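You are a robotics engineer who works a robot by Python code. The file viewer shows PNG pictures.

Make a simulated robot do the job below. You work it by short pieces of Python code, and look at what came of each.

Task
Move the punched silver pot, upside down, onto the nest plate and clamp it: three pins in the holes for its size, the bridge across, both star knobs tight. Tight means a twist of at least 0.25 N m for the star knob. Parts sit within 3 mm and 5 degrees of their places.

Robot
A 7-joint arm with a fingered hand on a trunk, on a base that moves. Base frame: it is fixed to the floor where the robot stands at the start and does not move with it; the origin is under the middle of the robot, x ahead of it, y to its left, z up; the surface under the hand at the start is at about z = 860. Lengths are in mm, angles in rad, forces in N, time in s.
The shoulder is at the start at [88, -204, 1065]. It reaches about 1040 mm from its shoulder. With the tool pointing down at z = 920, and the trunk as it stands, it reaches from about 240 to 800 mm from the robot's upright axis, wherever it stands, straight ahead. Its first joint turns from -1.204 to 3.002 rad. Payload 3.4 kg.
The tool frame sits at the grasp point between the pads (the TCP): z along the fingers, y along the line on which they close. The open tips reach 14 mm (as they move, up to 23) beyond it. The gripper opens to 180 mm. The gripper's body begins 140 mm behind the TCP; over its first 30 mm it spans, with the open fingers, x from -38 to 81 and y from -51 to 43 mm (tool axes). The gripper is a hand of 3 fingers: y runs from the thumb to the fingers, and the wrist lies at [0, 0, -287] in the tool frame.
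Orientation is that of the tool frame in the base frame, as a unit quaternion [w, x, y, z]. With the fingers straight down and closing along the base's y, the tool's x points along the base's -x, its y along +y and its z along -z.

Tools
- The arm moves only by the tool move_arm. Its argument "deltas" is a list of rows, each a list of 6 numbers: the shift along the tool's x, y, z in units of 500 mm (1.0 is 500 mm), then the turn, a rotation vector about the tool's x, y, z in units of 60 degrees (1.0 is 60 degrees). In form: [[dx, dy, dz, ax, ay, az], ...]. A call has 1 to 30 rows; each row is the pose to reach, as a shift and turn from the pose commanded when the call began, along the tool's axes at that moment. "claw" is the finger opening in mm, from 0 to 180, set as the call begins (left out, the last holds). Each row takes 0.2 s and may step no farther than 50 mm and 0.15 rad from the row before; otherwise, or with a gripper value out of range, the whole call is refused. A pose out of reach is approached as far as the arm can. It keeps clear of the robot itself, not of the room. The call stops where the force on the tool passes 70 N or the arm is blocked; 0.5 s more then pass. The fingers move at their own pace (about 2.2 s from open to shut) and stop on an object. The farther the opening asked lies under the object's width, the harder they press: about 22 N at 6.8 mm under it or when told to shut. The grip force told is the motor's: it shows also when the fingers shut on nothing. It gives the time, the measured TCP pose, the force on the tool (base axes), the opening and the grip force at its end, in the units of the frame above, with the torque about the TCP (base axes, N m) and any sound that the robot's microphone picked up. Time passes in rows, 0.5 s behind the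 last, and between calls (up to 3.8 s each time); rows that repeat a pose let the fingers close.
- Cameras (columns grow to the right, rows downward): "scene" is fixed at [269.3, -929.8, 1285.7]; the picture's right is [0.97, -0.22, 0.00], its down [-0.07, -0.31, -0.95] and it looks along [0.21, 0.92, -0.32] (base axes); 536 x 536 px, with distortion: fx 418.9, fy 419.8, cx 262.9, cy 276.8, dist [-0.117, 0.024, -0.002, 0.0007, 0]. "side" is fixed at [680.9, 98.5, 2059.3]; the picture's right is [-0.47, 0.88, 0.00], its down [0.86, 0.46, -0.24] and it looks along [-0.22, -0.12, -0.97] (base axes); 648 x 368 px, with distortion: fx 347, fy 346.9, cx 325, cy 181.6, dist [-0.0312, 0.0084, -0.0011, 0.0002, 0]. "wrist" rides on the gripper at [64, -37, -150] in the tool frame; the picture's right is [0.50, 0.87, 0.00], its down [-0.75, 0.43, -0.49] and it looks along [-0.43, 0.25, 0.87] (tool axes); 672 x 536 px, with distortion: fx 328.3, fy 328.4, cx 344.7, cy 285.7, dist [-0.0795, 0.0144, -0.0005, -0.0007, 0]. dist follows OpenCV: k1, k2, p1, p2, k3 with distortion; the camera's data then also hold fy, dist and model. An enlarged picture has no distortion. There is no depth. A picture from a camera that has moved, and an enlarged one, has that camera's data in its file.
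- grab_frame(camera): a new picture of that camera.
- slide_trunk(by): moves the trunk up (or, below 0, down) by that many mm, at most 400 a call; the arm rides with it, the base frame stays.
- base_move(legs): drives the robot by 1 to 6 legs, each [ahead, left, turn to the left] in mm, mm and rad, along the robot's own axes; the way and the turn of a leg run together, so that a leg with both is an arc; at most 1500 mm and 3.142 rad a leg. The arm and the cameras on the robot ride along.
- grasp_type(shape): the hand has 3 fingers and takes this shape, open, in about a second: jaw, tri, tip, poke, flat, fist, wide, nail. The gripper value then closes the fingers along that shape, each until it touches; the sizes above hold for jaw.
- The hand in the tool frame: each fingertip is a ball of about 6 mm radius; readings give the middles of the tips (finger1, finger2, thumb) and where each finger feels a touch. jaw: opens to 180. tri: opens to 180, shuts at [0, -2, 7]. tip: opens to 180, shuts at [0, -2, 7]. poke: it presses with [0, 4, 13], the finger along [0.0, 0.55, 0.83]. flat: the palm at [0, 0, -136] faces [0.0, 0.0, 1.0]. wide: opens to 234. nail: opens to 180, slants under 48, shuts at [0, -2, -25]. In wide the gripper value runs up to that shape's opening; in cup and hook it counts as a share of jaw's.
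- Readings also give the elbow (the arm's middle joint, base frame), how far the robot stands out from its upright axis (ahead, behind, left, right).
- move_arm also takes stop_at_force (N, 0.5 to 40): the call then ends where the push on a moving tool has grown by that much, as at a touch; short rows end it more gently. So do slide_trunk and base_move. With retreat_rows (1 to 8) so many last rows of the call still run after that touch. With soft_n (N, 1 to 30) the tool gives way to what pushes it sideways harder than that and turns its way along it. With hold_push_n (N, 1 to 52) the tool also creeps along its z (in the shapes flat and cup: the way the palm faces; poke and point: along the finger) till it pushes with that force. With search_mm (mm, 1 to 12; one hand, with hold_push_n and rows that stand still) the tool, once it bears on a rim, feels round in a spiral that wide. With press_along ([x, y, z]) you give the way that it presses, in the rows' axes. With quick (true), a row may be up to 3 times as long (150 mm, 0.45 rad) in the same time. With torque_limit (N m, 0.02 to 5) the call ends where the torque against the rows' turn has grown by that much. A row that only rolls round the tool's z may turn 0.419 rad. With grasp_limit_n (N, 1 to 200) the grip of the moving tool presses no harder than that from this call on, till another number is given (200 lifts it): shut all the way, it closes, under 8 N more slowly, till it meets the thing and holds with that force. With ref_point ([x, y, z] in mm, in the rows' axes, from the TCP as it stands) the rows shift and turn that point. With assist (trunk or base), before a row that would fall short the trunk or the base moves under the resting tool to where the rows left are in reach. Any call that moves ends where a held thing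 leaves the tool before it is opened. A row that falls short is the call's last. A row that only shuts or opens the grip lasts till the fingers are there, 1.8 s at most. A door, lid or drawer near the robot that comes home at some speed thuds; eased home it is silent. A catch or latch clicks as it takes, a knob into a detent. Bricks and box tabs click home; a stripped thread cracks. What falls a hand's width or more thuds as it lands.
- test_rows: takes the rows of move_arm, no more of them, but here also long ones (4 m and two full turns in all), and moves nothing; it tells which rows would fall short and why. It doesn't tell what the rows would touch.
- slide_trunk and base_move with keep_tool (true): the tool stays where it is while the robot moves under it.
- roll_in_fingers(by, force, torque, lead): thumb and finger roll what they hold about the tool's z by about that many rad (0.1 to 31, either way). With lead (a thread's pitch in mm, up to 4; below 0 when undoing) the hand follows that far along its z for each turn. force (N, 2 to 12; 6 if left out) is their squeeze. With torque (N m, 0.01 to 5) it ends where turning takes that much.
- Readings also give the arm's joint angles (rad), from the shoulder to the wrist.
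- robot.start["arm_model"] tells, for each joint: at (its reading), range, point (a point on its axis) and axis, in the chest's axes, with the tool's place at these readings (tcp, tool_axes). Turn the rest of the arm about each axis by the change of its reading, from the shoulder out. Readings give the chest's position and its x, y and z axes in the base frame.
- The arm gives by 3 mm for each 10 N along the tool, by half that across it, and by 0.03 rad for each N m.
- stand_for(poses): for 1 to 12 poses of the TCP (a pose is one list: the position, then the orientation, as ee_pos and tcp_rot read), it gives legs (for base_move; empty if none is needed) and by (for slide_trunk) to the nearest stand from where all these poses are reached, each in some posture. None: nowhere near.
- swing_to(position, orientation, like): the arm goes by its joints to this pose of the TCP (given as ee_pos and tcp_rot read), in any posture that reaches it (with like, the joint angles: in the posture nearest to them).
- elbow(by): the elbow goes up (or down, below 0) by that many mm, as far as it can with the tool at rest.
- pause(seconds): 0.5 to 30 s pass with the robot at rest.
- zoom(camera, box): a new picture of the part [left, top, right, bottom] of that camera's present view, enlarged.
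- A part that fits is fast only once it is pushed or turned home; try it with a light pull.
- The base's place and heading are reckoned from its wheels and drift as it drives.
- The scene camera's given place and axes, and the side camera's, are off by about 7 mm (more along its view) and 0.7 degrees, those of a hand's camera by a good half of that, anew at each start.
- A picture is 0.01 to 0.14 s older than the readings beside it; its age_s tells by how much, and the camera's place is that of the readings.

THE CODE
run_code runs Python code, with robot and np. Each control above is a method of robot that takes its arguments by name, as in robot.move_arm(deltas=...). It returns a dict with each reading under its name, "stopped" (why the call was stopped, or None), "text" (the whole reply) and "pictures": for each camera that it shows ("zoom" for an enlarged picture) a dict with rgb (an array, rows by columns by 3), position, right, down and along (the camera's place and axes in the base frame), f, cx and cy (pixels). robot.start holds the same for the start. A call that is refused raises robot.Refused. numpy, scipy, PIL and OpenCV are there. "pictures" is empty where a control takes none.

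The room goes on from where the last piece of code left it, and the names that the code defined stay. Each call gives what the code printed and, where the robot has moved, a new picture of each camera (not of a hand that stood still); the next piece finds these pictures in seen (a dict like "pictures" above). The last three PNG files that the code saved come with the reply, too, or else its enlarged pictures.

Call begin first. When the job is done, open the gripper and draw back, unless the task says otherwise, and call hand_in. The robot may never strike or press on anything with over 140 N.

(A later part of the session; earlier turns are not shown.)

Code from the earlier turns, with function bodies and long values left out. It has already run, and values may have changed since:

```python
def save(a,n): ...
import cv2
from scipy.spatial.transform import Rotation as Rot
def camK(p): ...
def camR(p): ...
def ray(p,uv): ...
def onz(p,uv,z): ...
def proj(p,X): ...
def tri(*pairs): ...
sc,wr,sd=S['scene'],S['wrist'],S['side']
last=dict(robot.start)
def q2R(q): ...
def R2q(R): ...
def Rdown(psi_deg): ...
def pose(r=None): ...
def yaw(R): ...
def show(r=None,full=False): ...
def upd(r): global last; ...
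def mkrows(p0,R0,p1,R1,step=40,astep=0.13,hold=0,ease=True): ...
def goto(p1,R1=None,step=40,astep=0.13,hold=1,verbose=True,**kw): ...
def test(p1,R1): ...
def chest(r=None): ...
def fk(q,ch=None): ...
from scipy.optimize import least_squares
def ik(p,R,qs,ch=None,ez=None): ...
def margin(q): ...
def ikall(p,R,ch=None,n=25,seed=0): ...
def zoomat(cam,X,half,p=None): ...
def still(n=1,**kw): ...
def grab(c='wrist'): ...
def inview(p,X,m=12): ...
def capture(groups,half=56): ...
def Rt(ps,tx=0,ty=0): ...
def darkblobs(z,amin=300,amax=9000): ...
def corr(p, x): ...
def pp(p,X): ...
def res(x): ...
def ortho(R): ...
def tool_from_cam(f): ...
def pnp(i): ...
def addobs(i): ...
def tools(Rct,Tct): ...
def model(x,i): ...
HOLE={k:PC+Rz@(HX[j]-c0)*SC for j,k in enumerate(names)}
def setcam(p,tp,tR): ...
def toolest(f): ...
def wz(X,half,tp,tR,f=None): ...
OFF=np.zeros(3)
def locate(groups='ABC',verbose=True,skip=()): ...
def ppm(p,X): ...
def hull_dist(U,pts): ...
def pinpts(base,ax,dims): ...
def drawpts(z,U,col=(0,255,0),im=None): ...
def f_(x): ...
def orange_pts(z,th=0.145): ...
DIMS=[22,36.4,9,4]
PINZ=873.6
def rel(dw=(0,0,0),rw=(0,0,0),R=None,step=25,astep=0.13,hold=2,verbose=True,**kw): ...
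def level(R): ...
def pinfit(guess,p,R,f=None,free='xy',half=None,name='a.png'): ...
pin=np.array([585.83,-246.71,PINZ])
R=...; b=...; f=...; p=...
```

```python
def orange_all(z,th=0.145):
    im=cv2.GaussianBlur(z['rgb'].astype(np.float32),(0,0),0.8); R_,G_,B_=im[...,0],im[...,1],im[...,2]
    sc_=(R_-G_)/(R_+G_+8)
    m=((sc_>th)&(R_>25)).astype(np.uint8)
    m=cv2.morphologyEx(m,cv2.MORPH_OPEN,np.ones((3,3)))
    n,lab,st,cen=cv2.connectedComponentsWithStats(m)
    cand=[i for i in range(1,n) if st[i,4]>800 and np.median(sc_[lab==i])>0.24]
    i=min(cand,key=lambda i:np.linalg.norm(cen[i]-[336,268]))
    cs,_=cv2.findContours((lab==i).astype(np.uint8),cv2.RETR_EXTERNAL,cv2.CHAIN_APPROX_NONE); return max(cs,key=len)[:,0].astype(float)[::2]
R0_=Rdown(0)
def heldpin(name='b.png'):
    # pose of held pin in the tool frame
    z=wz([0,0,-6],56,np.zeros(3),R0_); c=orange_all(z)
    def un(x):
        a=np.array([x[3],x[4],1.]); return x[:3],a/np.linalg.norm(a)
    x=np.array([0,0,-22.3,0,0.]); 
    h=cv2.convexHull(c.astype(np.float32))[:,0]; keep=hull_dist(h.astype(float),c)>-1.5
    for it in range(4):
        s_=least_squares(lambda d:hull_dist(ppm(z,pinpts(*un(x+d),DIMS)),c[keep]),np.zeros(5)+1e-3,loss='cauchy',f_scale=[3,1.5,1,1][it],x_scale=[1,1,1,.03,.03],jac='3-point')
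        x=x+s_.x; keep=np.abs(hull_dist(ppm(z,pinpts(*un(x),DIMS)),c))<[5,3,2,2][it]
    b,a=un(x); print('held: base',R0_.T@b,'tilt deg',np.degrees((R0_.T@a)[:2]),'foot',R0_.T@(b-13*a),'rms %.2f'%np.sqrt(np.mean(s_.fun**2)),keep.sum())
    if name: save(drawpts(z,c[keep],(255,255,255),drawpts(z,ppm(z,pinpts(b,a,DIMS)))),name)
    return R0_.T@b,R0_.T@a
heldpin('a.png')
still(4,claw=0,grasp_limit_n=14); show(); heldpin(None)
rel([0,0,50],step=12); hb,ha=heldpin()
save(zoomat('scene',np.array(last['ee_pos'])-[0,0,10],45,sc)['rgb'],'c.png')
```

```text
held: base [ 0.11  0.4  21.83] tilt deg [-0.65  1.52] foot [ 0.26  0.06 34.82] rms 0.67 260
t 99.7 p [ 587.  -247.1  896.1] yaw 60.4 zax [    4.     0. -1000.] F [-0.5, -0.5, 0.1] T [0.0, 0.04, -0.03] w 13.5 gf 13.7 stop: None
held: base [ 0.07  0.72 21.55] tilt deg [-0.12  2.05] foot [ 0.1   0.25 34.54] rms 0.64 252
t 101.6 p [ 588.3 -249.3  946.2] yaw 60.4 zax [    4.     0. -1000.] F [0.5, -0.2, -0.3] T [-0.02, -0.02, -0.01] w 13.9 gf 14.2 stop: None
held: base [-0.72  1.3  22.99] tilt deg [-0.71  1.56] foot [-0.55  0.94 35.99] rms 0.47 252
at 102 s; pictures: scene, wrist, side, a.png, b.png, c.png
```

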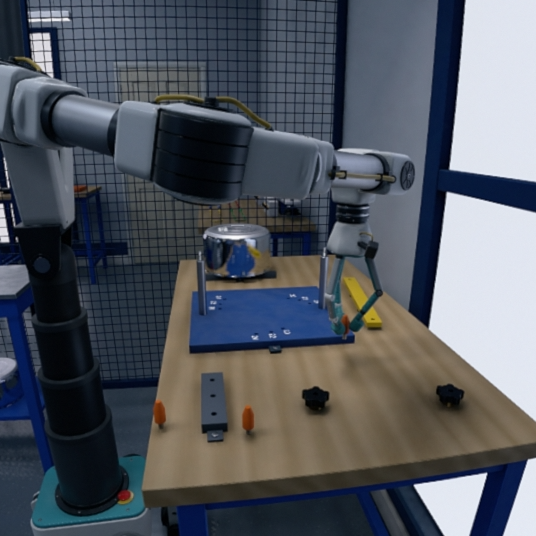

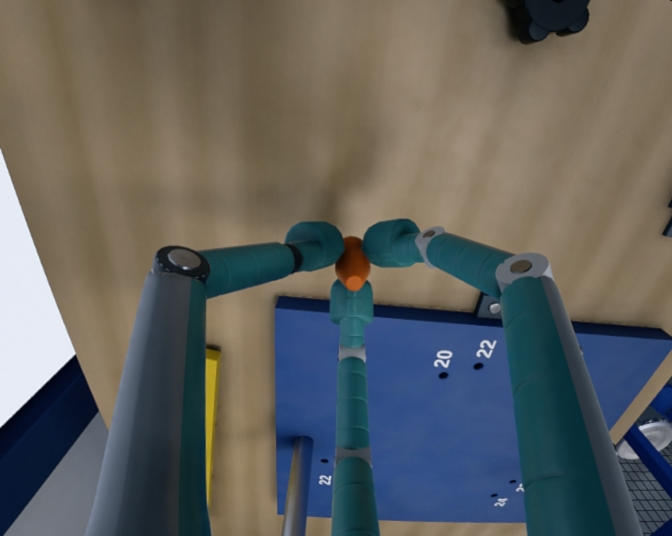

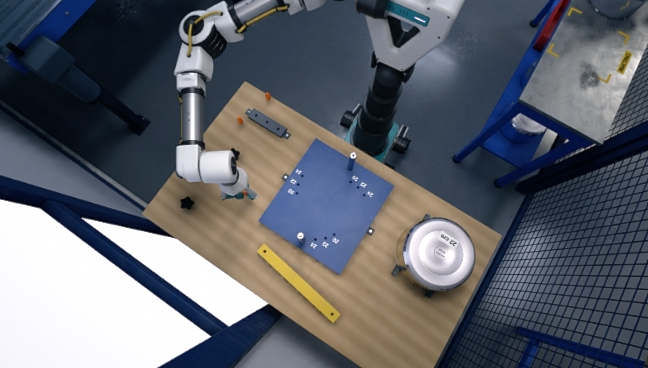

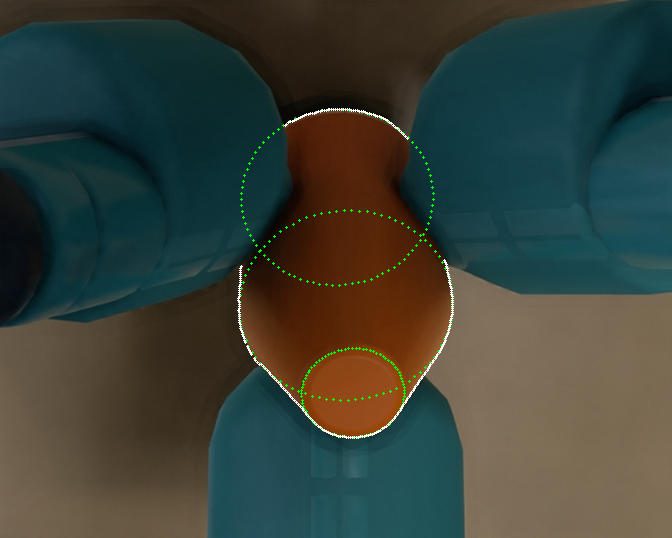

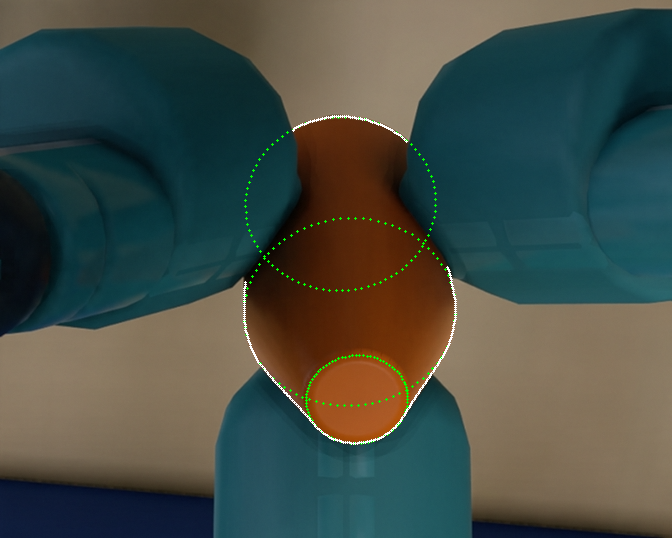

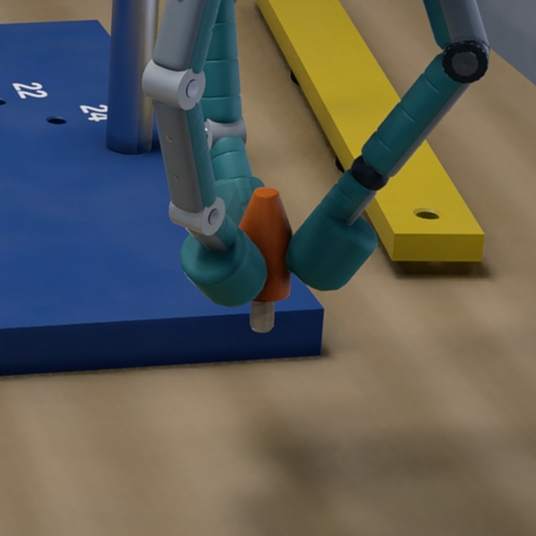

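```python
PLZ=879.8
def servo_pin(k,h,hb,ha,tol=0.3,n=5,skip=(),groups='ABC'):
    foot_t=hb-13*ha
    for i in range(n+1):
        p,R,f=locate(groups,verbose=False,skip=skip)
        foot=p+R@foot_t; ax=R@ha
        e=np.array([*HOLE[k][:2],PLZ+h])-foot; rw=np.cross(ax,[0,0,1.])
        print(' foot err',e,'tilt',np.degrees(ax[:2]))
        if (np.linalg.norm(e[:2])<tol and abs(e[2])<1.2 and np.linalg.norm(rw)<0.012) or i==n: break
        if np.linalg.norm(rw)<0.008: rw*=0
        d=e+R@foot_t-Rot.from_rotvec(rw).as_matrix()@R@foot_t
        rel(d,rw,R,step=8,hold=3,verbose=False)
    return p,R
goto((*HOLE['A22'][:2],945),Rdown(60),hold=3)
hb,ha=heldpin(None)
p,R=servo_pin('A22',12,hb,ha,tol=1,n=2)
p,R=servo_pin('A22',2.5,hb,ha,skip=('A22',))
save(zoomat('scene',HOLE['A22']+[0,0,15],45,sc)['rgb'],'a.png')
heldpin('b.png')
```

```text
t 103.5 p [ 470.7 -118.3  946.6] yaw 59.9 zax [    3.    -1. -1000.] F [-0.7, 0.6, 0.3] T [-0.02, -0.03, 0.01] w 0.2 gf 0.7 stop: stopped in row 8: the held thing left the tool; the commanded pose is now the measured one
held: base [14.46 -3.65 36.97] tilt deg [-47.2  27.6] foot [25.17 -9.91 40.85] rms 0.31 100
 foot err [  3.12  25.75 -14.43] tilt [-0.3 54.7]
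 foot err [-0.57  0.22  0.17] tilt [-0.28 17.56]
 foot err [0.73 0.82 0.5 ] tilt [-0.04  0.39]
 foot err [ 0.73  0.82 -9.  ] tilt [-0.04  0.39]
 foot err [-0.47 -1.62 -0.09] tilt [-0.06  0.45]
 foot err [-0.09 -0.25 -0.48] tilt [-0.15  0.47]
held: base [ 33.73 -11.42 -28.7 ] tilt deg [-47.21  27.6 ] foot [ 44.44 -17.68 -24.82] rms 0.14 150
at 109 s; pictures: scene, wrist, side, a.png, b.png
```

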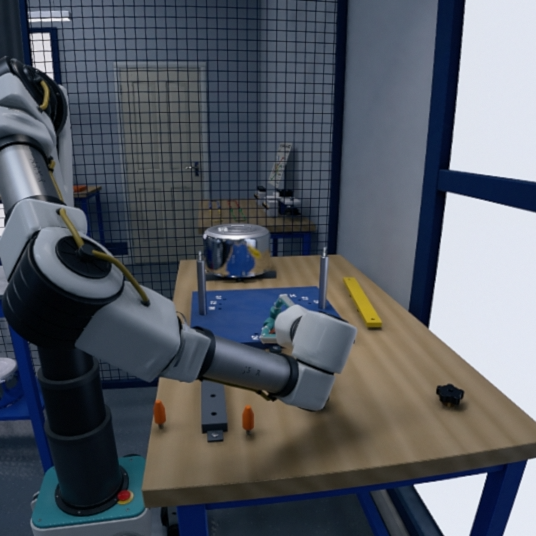

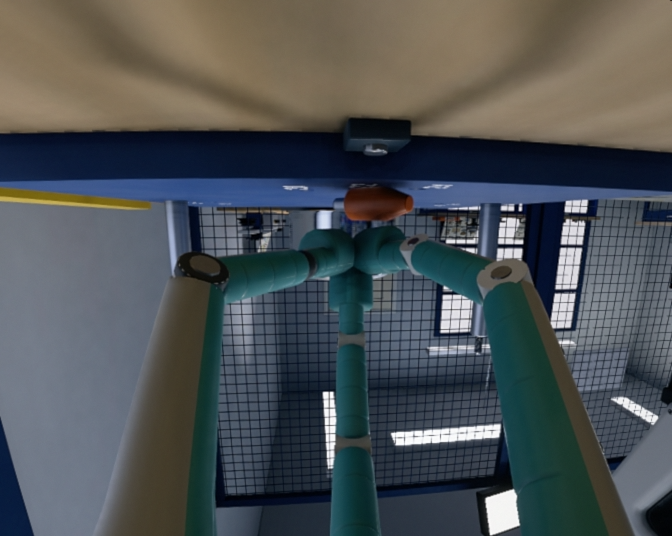

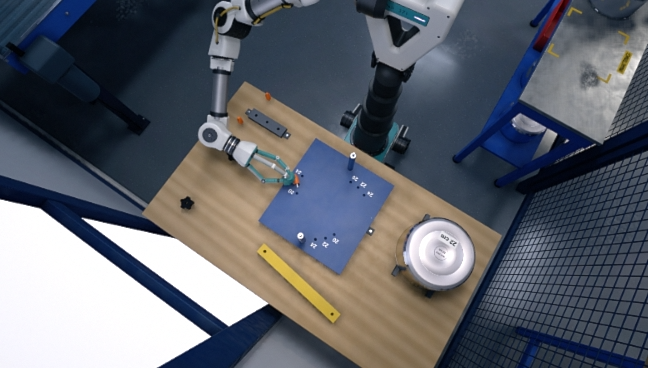

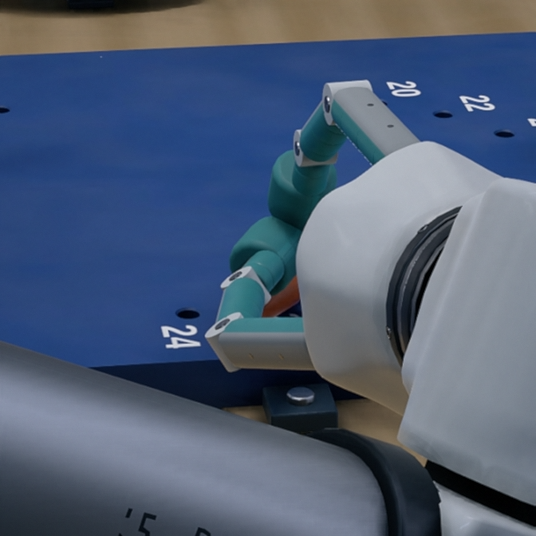

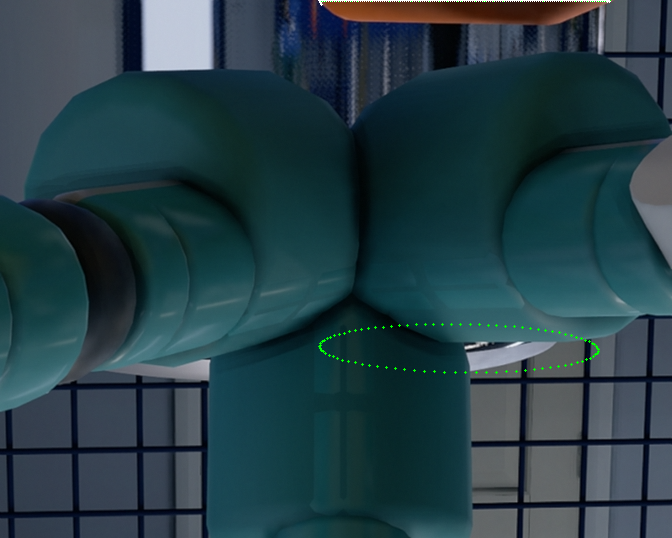

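```python
print(last['text'])
rel([0,0,120],step=15); print(last['joint angles'],last['elbow'])
```

```text
clock: 109.4
ee_pos: [473.5, -150.0, 920.7]
tcp_rot: [0.294, -0.403, 0.701, 0.51]
wrist_force: [-0.7, -0.9, 0.0]
mean force: [-0.42, -0.1, -0.02]
torque: [-0.01, 0.0, 0.0]
gripper_width: 0.2
gripper_force: 14.3
shape: jaw
fingertips: [[2.7, 2.3, 6.6], [-3.5, 2.3, 7.4], [0.4, -4.0, 6.6]]
joint angles: [0.49, 0.96, -1.031, 1.316, -0.607, 1.148, 0.086]
elbow: [148.1, -504.5, 1144.7]
joints allow a turn about the tool's z of: [3.491, -3.316]
trunk travel left (down, up): [-457.0, 85.0]
robot x, y, heading: [-0.6, -0.6, -0.003]
stands out: [532.0, 272.0, 256.0, 585.0]
chest position: [4.5, -9.9, 1351.3]
chest axes: [[1.0, -0.0001, -0.006], [0.0001, 1.0, 0.0054], [0.006, -0.0054, 1.0]]
t 111.5 p [ 474.  -151.6 1040. ] yaw 80.1 zax [  -4.  952. -307.] F [0.1, 0.5, 0.6] T [0.01, 0.04, 0.06] w 0.2 gf 14.0 stop: None
[0.583, 1.122, -0.997, 1.569, -0.588, 1.105, 0.293] [141.7, -539.1, 1202.6]
at 112 s; pictures: scene, wrist, side
```

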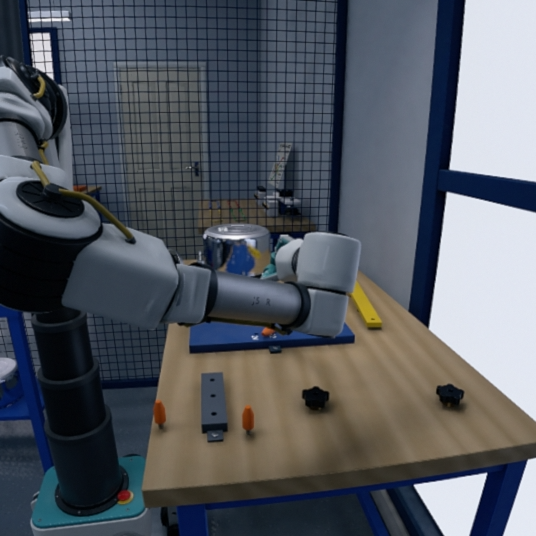

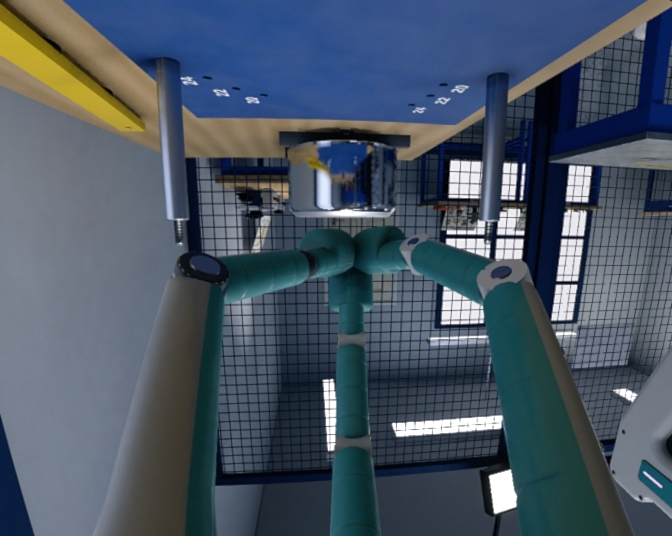

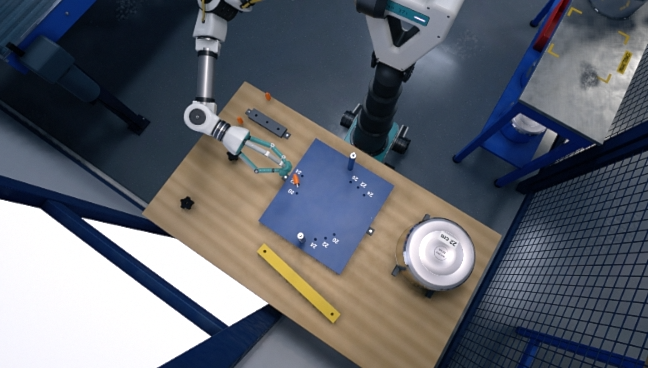

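```python
class Halt(Exception): pass
_rel=rel
def rel(dw=(0,0,0),rw=(0,0,0),R=None,maxrot=0.12,okstop=False,**kw):
    if np.linalg.norm(rw)>maxrot: raise Halt('turn too large %s'%(rw,))
    r=_rel(dw,rw,R,**kw)
    if r['stopped'] and not okstop: raise Halt(r['stopped'])
    return r
_goto=goto
def goto(*a,okstop=False,**kw):
    r=_goto(*a,**kw)
    if r['stopped'] and not okstop: raise Halt(r['stopped'])
    return r
goto((474,-170,1040),Rdown(60),claw=100,hold=2); print(last['joint angles'],last['elbow'])
goto((474,-130,960),Rdown(60),hold=3)
p,R,f=locate(skip=('A22',)); z=wz([470,-115,888],70,p,R,f); save(z['rgb'],'a.png')
save(zoomat('scene',HOLE['A22']+[0,0,15],45,sc)['rgb'],'b.png')
```

```text
t 115.2 p [ 474.  -167.8 1040.3] yaw 60.0 zax [   -1.     2. -1000.] F [0.0, 0.5, -0.6] T [0.03, 0.0, 0.02] w 100.0 gf 0.1 stop: None
[1.358, 0.845, -1.339, 1.826, -1.696, 1.676, 1.48] [295.4, -473.1, 1299.0]
t 116.5 p [ 473.6 -128.6  961.1] yaw 60.0 zax [   -1.     2. -1000.] F [-1.1, -0.1, 0.7] T [-0.02, -0.01, 0.0] w 100.0 gf 0.0 stop: None
locate 8 ['A20', 'A24', 'B24', 'B22', 'B20', 'C20', 'C22', 'C24'] rms 0.06 [ 473.61 -128.93  961.45] zax [  -4.92    1.76 -999.99] yaw 60.1 d [-0.45  0.11 -0.6 ]
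at 117 s; pictures: scene, wrist, side, a.png, b.png
```

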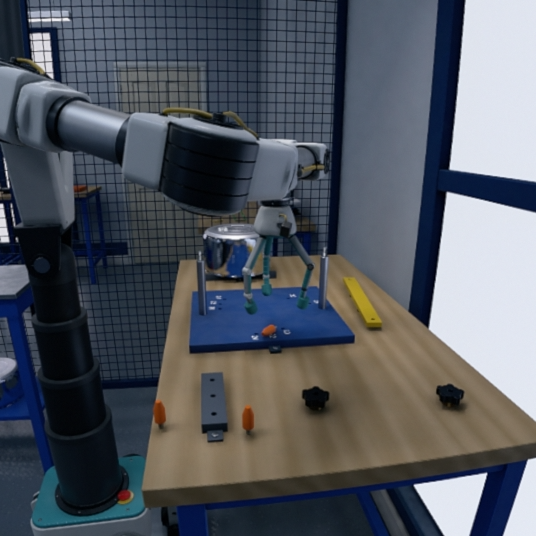

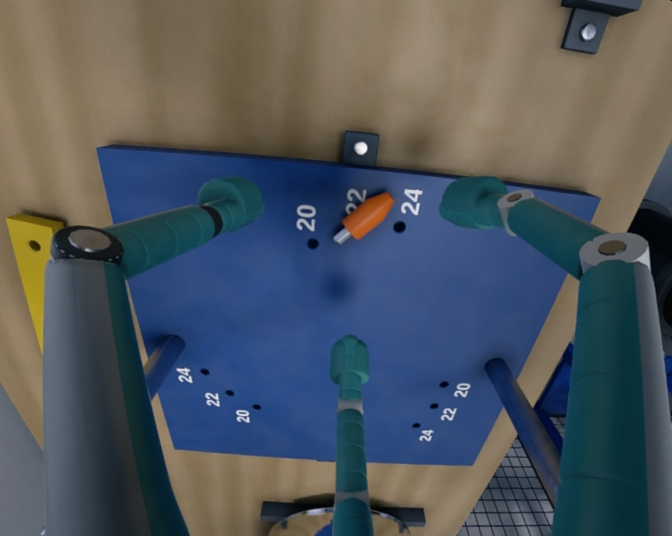

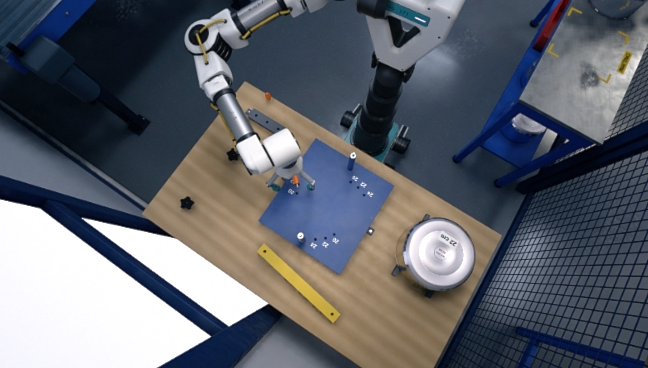

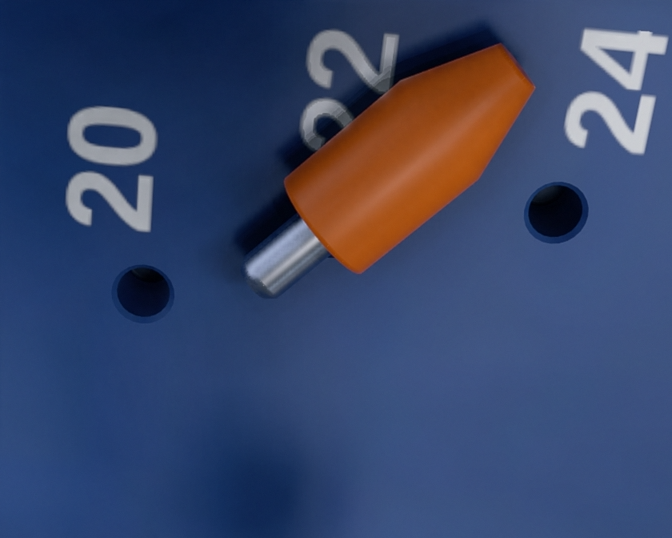

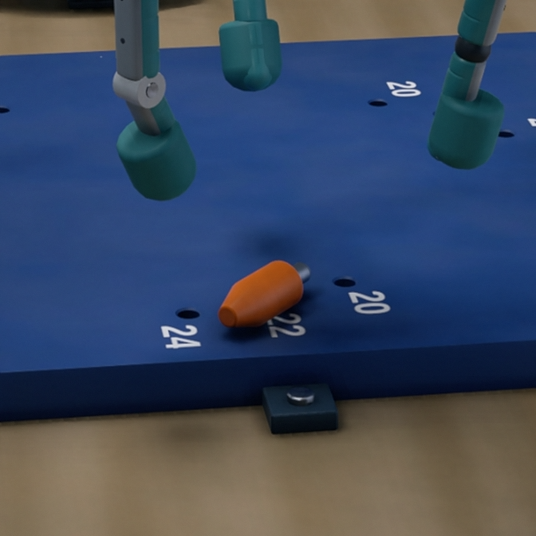

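```python
goto((440,-250,990),Rdown(80),claw=40)
pinB=np.array([361.,-419,PINZ])
goto((pinB[0],pinB[1],945),Rdown(80),hold=3)
p,R,f=locate(); b,a=pinfit(pinB,p,R,f); pinfit(b,p,R,f,'all',name=None); pinB=b
print(last['joint angles'],last['elbow'])
```

```text
t 118.7 p [ 441.3 -252.4  988.8] yaw 80.0 zax [    4.     1. -1000.] F [0.1, 0.1, 0.3] T [0.0, -0.01, 0.0] w 40.5 gf 0.0 stop: None
t 120.5 p [ 361.5 -419.4  944.6] yaw 80.0 zax [   -2.    -4. -1000.] F [0.5, 0.4, -0.7] T [-0.02, -0.02, -0.01] w 40.5 gf 0.0 stop: None
locate 2 ['C22', 'C24'] rms 0.03 [ 359.79 -420.39  944.73] zax [  -2.6    -2.83 -999.99] yaw 80.2 d [-1.53 -1.16 -0.16]
pin xy [ 358.29 -424.44  873.6 ] tilt deg [0. 0.] rms 0.58 195
pin all [ 358.26 -424.33  873.3 ] tilt deg [-0.19 -0.08] rms 0.49 194
[1.084, 1.531, -1.377, 1.951, -1.71, 1.309, 0.611] [63.8, -589.0, 1335.0]
at 120 s; pictures: scene, wrist, side, a.png
```

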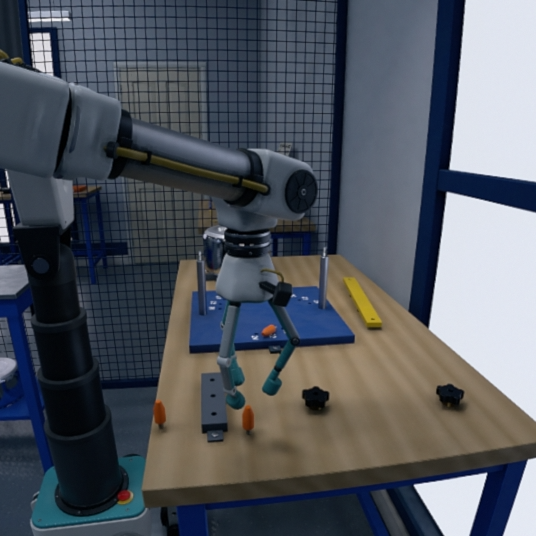

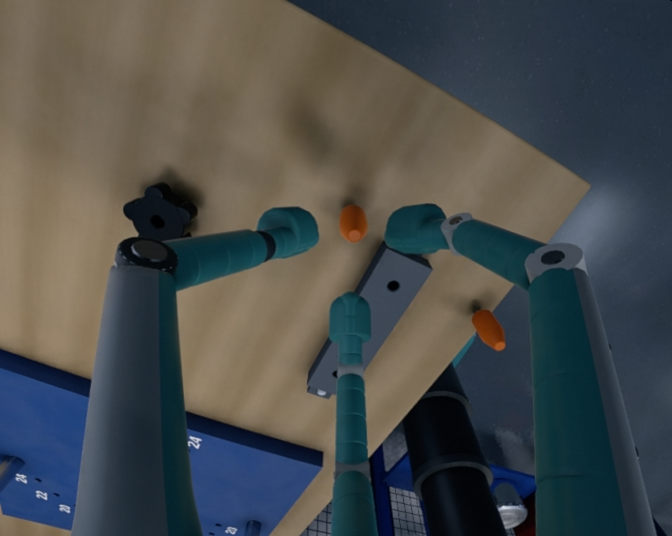

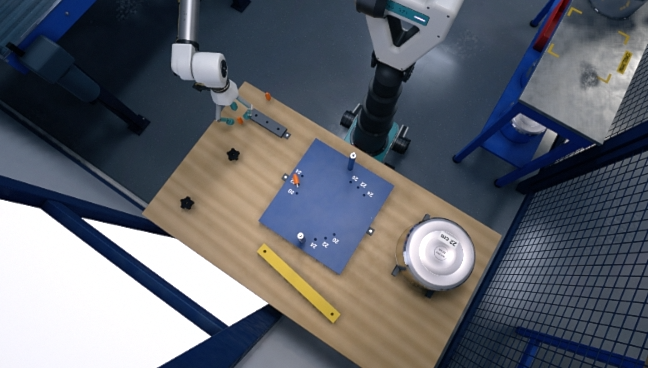

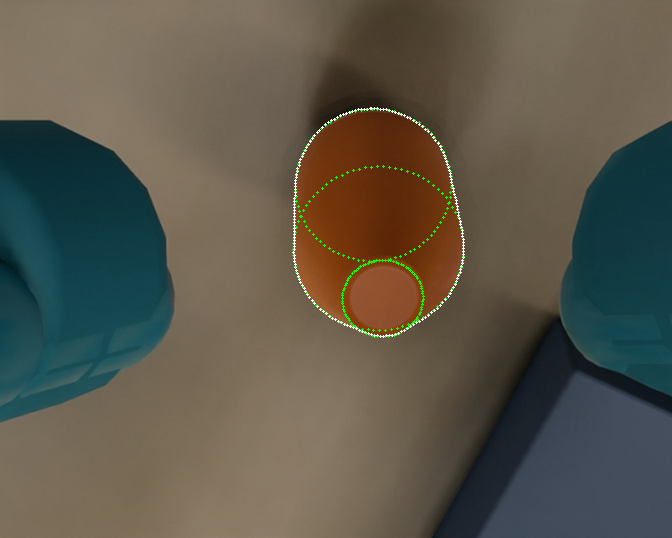

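```python
def here():
    f=grab(); p,R=toolest(f); return p+OFF,R,f
GC=np.array([0.,0.6,0])
def approach_pin(b,hgrip=13):
    zt=PINZ+hgrip+7
    p,R,f=here(); b,a=pinfit(b,p,R,f,name=None)
    rel([*(b-p-R@GC)[:2],zt+22-p[2]],level(R),R,step=12,claw=36)
    p,R,f=here(); b,a=pinfit(b,p,R,f,name=None)
    assert np.linalg.norm((b-p)[:2])<4
    rel([*(b-p-R@GC)[:2],zt-p[2]],R=R,step=8,hold=3)
    for i in range(5):
        p,R,f=here(); b,a=pinfit(b,p,R,f,'xyz',name='a.png'); e=b-p-R@GC; e[2]+=hgrip+7-0.4; print('  e',e)
        assert np.linalg.norm(e)<5
        if np.linalg.norm(e[:2])<0.4 and abs(e[2])<1.2: break
        rel(e*[1,1,0.7],R=R,hold=3,verbose=False)
    return b
b=approach_pin(pinB)
still(2,claw=24)
still(6,claw=0,grasp_limit_n=5); show(); print(last['fingertips'],last.get('touch'))
for i in range(3):
    heldpin('b.png'); upd(robot.pause(seconds=2)); print(last['gripper_width'],last['gripper_force'],last['fingertips'],last.get('touch'))
```

```text
pin xy [ 359.84 -423.28  873.6 ] tilt deg [0. 0.] rms 0.57 194
t 122.1 p [ 360.1 -423.9  916.9] yaw 80.0 zax [   -2.    -4. -1000.] F [-0.7, -0.4, 0.0] T [-0.01, 0.02, 0.0] w 37.0 gf 0.2 stop: None
pin xy [ 359.4  -422.34  873.6 ] tilt deg [0. 0.] rms 0.68 225
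t 123.4 p [ 359.8 -421.8  893.2] yaw 80.0 zax [   -2.    -4. -1000.] F [-0.4, 0.1, 0.4] T [0.01, -0.01, 0.01] w 37.0 gf 0.0 stop: None
pin xyz [ 359.05 -422.56  873.59] tilt deg [0. 0.] rms 0.67 231
  e [ 0.56 -0.81 -0.44]
pin xyz [ 359.92 -422.86  873.67] tilt deg [0. 0.] rms 0.67 228
  e [-0.52 -0.5  -0.05]
pin xyz [ 359.87 -423.48  873.56] tilt deg [0. 0.] rms 0.72 227
  e [ 0.39  0.06 -0.82]
t 128.6 p [ 359.5 -424.3  893.1] yaw 80.0 zax [   -2.    -4. -1000.] F [0.0, -0.4, -0.1] T [0.0, 0.02, -0.02] w 14.7 gf 4.9 stop: None
[[11.7, 6.6, 6.9], [-11.8, 7.1, 7.7], [-0.2, -12.6, 7.4]] [[8.6, 3.6, 7.3], [-8.2, 4.8, 6.6], [-0.1, -9.1, 7.3]]
held: base [-0.07  0.26 20.24] tilt deg [1.12 1.63] foot [-0.32 -0.11 33.23] rms 0.65 275
14.7 5.5 [[11.7, 6.6, 6.9], [-11.8, 7.1, 7.7], [-0.2, -12.6, 7.4]] [[8.2, 3.8, 6.9], [-8.4, 5.1, 7.5], [-0.5, -9.4, 7.0]]
held: base [-0.04  0.26 20.16] tilt deg [1.13 1.58] foot [-0.3  -0.1  33.15] rms 0.66 276
14.7 5.4 [[11.7, 6.6, 6.9], [-11.8, 7.1, 7.7], [-0.2, -12.6, 7.4]] [[8.0, 4.0, 7.3], [-7.8, 5.1, 7.1], [0.1, -9.7, 7.3]]
held: base [-0.04  0.25 20.12] tilt deg [1.17 1.57] foot [-0.31 -0.1  33.11] rms 0.66 278
14.7 5.1 [[11.7, 6.6, 6.9], [-11.8, 7.1, 7.7], [-0.2, -12.6, 7.4]] [[8.1, 3.7, 6.9], [-8.0, 5.2, 6.1], [0.6, -8.9, 6.8]]
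at 135 s; pictures: scene, wrist, side, a.png, b.png
```

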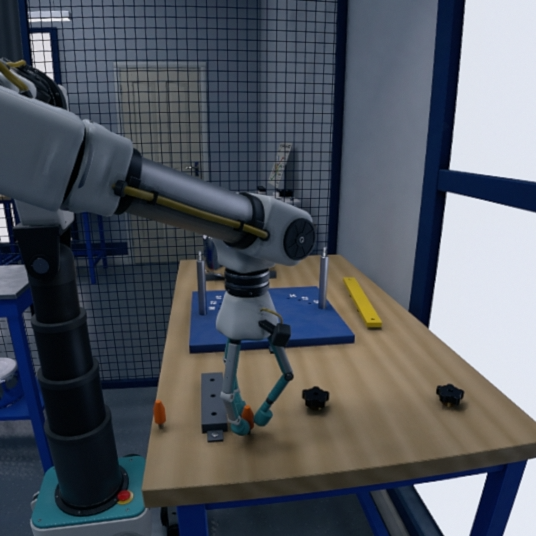

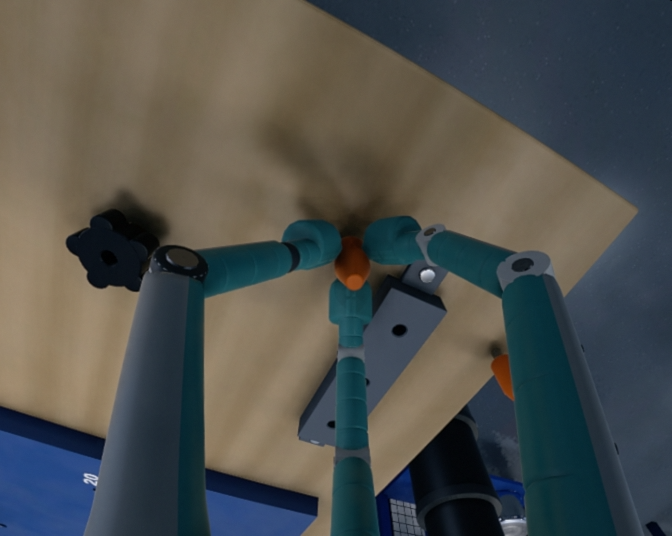

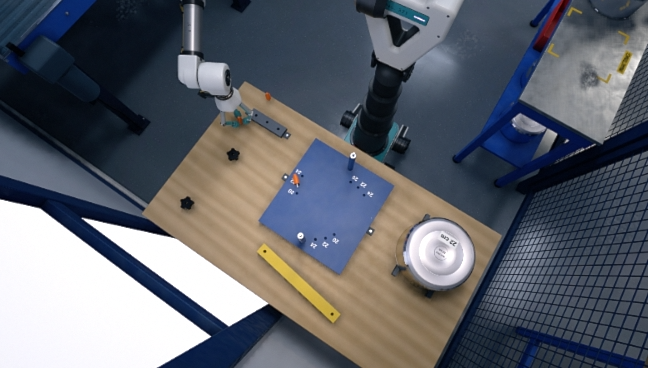

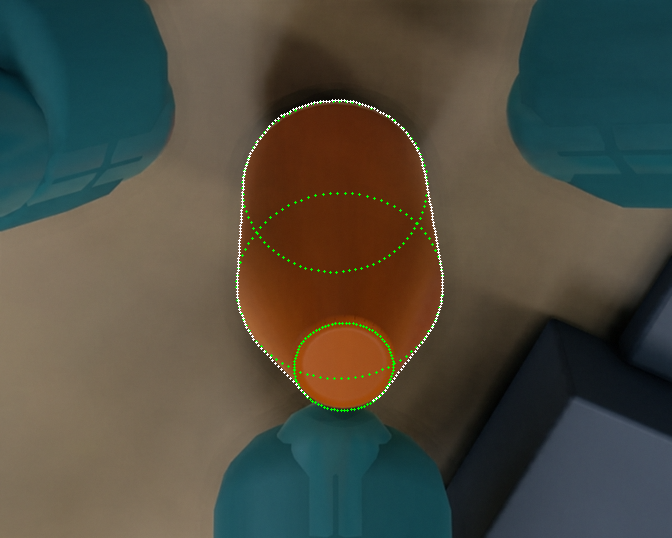

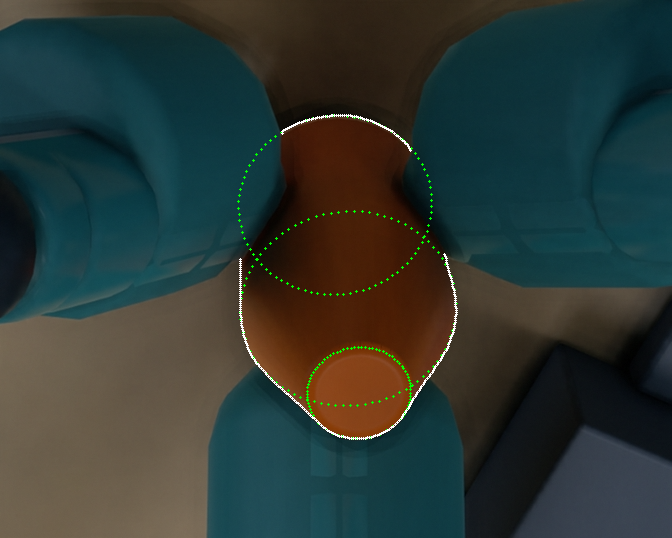

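```python
def st(): print(last['gripper_width'],last['gripper_force'],last['fingertips'],last.get('touch'))
rel([0,0,2.5],hold=1)
for i in range(4):
    heldpin('b.png'); upd(robot.pause(seconds=2)); st()
heldpin('b.png')
```

```text
t 135.2 p [ 360.1 -424.2  897. ] yaw 80.0 zax [   -2.    -4. -1000.] F [0.4, 0.0, -0.4] T [0.03, -0.03, 0.05] w 14.7 gf 5.0 stop: None
held: base [-0.19  0.28 20.54] tilt deg [1.08 1.78] foot [-0.43 -0.13 33.53] rms 0.68 273
14.7 4.6 [[11.7, 6.6, 6.9], [-11.8, 7.1, 7.7], [-0.2, -12.6, 7.4]] [[8.2, 4.5, 6.6], [-7.5, 4.5, 7.1], [-0.3, -9.1, 6.8]]
held: base [-0.12  0.28 20.36] tilt deg [1.09 1.67] foot [-0.36 -0.1  33.36] rms 0.64 274
14.7 5.3 [[11.7, 6.6, 6.9], [-11.8, 7.1, 7.7], [-0.2, -12.6, 7.4]] [[7.0, 3.7, 7.0], [-8.1, 5.1, 6.6], [-0.5, -8.3, 7.7]]
held: base [-0.14  0.27 20.38] tilt deg [1.12 1.7 ] foot [-0.39 -0.12 33.37] rms 0.65 274
14.7 5.4 [[11.7, 6.6, 6.9], [-11.8, 7.1, 7.7], [-0.2, -12.6, 7.4]] [[8.2, 4.6, 6.9], [-7.3, 5.0, 7.0], [0.4, -8.7, 7.0]]
held: base [-0.1   0.27 20.3 ] tilt deg [1.12 1.65] foot [-0.35 -0.11 33.29] rms 0.63 275
15.0 5.3 [[11.3, 6.0, 6.7], [-11.8, 7.1, 7.7], [-0.2, -12.6, 7.4]] [[9.0, 3.7, 6.5], [-7.9, 5.4, 6.8], [0.2, -8.5, 7.2]]
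held: base [-0.03  0.33 20.4 ] tilt deg [0.37 1.31] foot [-0.12  0.03 33.4 ] rms 0.66 272
at 143 s; pictures: scene, wrist, side, b.png
```

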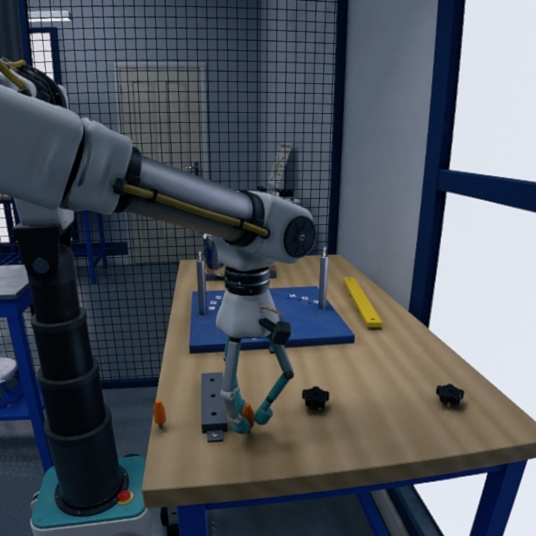

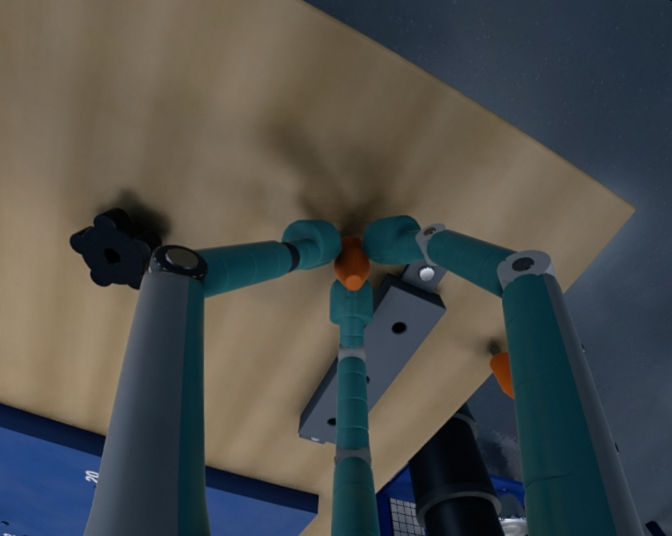

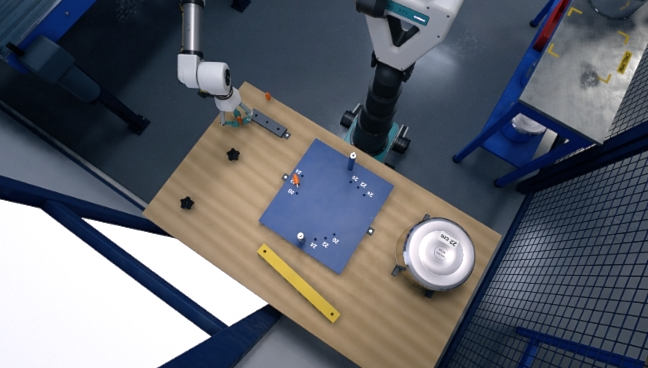

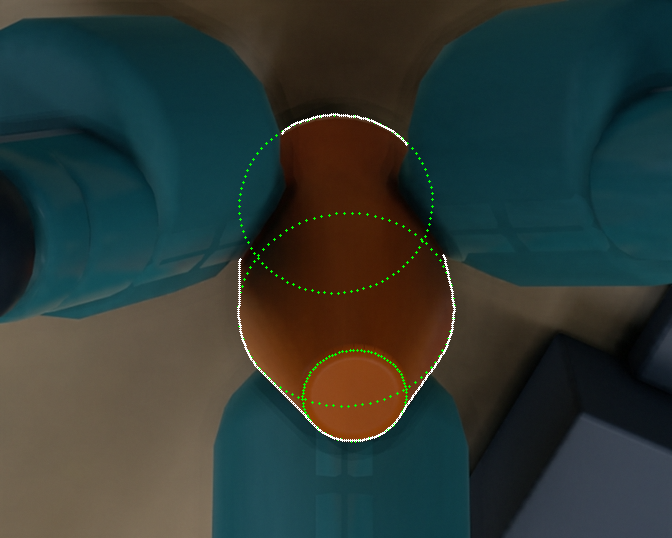

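```python
def chk(ref,name=None,tol=1.6):
    hb,ha=heldpin(name)
    if np.linalg.norm(hb-ref)>tol or np.linalg.norm(ha[:2])>0.1 or last['gripper_width']<10: raise Halt('pin moved in hand')
    return hb,ha
ref,_=heldpin(None)
goto((385,-400,900),Rdown(80),step=10); chk(ref)
goto((400,-340,900),Rdown(110),step=12,astep=0.08); chk(ref)
goto((410,-260,900),Rdown(140),step=15,astep=0.08); chk(ref)
goto((410,-230,924),Rdown(140),step=12); chk(ref,'b.png'); st()
```

```text
held: base [-0.    0.32 20.35] tilt deg [0.37 1.3 ] foot [-0.09  0.02 33.34] rms 0.67 272
t 144.4 p [ 383.8 -399.5  899.4] yaw 80.0 zax [   -1.     7. -1000.] F [0.3, -0.6, -0.1] T [0.01, 0.01, -0.04] w 15.4 gf 5.2 stop: None
held: base [-0.34  0.62 21.01] tilt deg [-0.46  1.07] foot [-0.23  0.38 34.01] rms 0.53 275
t 146.3 p [ 400.  -340.2  899.5] yaw 109.8 zax [   -0.     3. -1000.] F [-0.3, -0.2, -0.5] T [0.01, -0.01, -0.01] w 15.4 gf 5.5 stop: None
held: base [-0.19  0.61 20.81] tilt deg [-0.53  0.94] foot [-0.07  0.4  33.8 ] rms 0.68 271
t 148.3 p [ 410.3 -260.   900.2] yaw 140.2 zax [    1.    -3. -1000.] F [0.0, 0.0, -0.3] T [0.02, 0.0, 0.01] w 15.5 gf 4.7 stop: None
held: base [-0.    0.59 20.9 ] tilt deg [-0.66  1.01] foot [ 0.15  0.36 33.9 ] rms 0.55 275
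t 149.6 p [ 409.1 -228.7  924. ] yaw 140.2 zax [    1.    -3. -1000.] F [-0.4, -0.8, 0.3] T [0.02, -0.02, 0.0] w 15.9 gf 5.2 stop: None
held: base [-0.35  0.77 21.54] tilt deg [0.18 0.4 ] foot [-0.39  0.68 34.54] rms 0.63 274
15.9 5.2 [[11.0, 6.3, 6.5], [-11.8, 7.1, 7.7], [-0.2, -12.6, 7.4]] [[8.3, 4.2, 7.2], [-8.2, 4.1, 7.0], [0.4, -10.1, 8.0]]
at 150 s; pictures: scene, wrist, side, b.png
```

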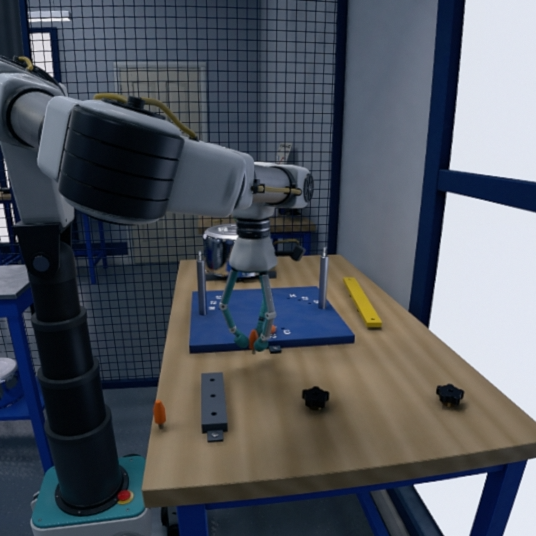

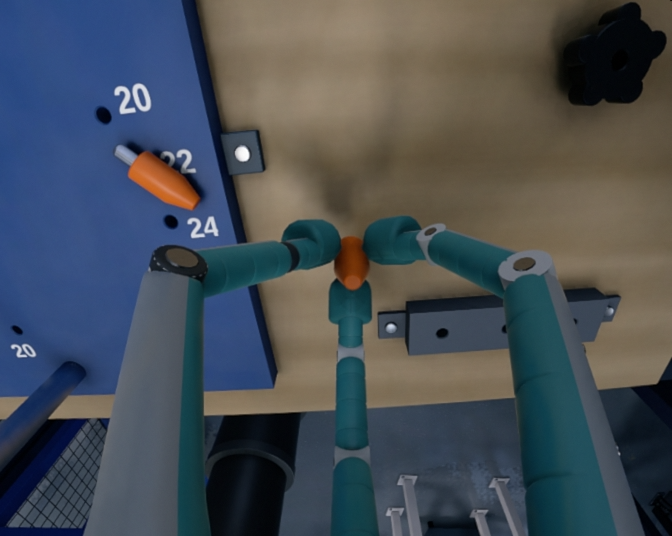

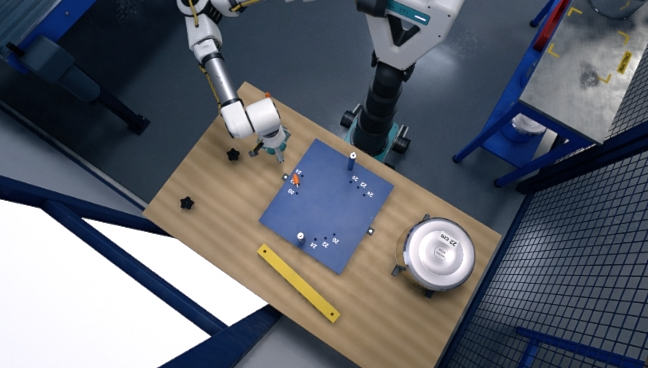

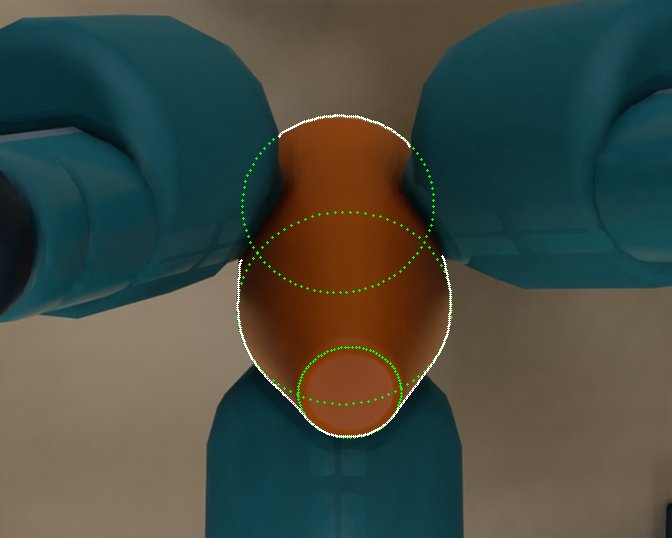

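```python
ref,_=heldpin(None)
goto((415,-110,924),Rdown(140),step=20); chk(ref)
goto((440,20,922),Rdown(140),step=20); ref,_=chk(ref)
goto((420,68,922),Rdown(140),step=15); chk(ref)
p,R,f=locate()
goto((383,71,921),Rdown(140),step=12,hold=2); hb,ha=chk(ref,'b.png'); st()
p,R,f=locate(skip=('B22',)); print('foot',p+R@(hb-13*ha),HOLE['B22'])
```

```text
held: base [-0.34  0.72 21.48] tilt deg [0.21 0.45] foot [-0.39  0.62 34.48] rms 0.61 273
t 151.4 p [ 416.5 -110.6  925.4] yaw 139.7 zax [   -1.    -2. -1000.] F [-0.6, -0.3, 0.0] T [0.03, 0.0, 0.01] w 14.9 gf 5.2 stop: None
held: base [-0.81  0.58 22.22] tilt deg [1.85 1.65] foot [-1.22  0.21 35.21] rms 0.82 238
t 153.8 p [438.6  19.9 920.6] yaw 140.3 zax [   -2.     7. -1000.] F [0.6, -0.3, 0.4] T [-0.02, 0.01, -0.04] w 14.2 gf 4.9 stop: None
held: base [-0.75  0.4  21.93] tilt deg [1.69 2.03] foot [-1.13 -0.06 34.91] rms 0.82 247
t 155.1 p [419.5  67.9 921.2] yaw 139.7 zax [    4.    -6. -1000.] F [0.2, -0.3, -1.5] T [-0.02, 0.02, -0.02] w 14.3 gf 5.0 stop: None
held: base [-0.52  0.19 21.63] tilt deg [1.01 2.6 ] foot [-0.75 -0.4  34.62] rms 0.81 247
locate 2 ['B20', 'B24'] rms 0.00 [420.33  68.54 920.63] zax [   5.04   -6.02 -999.97] yaw 139.7 d [-0.1   0.15 -0.27]
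t 156.3 p [383.7  71.4 922.5] yaw 140.2 zax [   -3.    -3. -1000.] F [1.0, 0.4, -0.9] T [0.0, -0.01, -0.01] w 14.7 gf 4.9 stop: None
held: base [-0.39  0.01 21.09] tilt deg [-0.38  1.71] foot [-0.3  -0.38 34.09] rms 0.79 230
14.7 4.9 [[11.0, 5.1, 7.3], [-11.7, 6.3, 7.3], [-0.2, -12.6, 7.4]] [[7.2, 4.3, 7.3], [-8.4, 4.1, 6.6], [0.5, -8.8, 7.3]]
locate 0 [] rms 0.00 [383.76  71.88 921.9 ] zax [  -3.05   -1.51 -999.99] yaw 140.2 d [0. 0. 0.]
foot [383.67  72.31 887.82] [381.57  71.33 879.03]
at 156 s; pictures: scene, wrist, side, b.png
```

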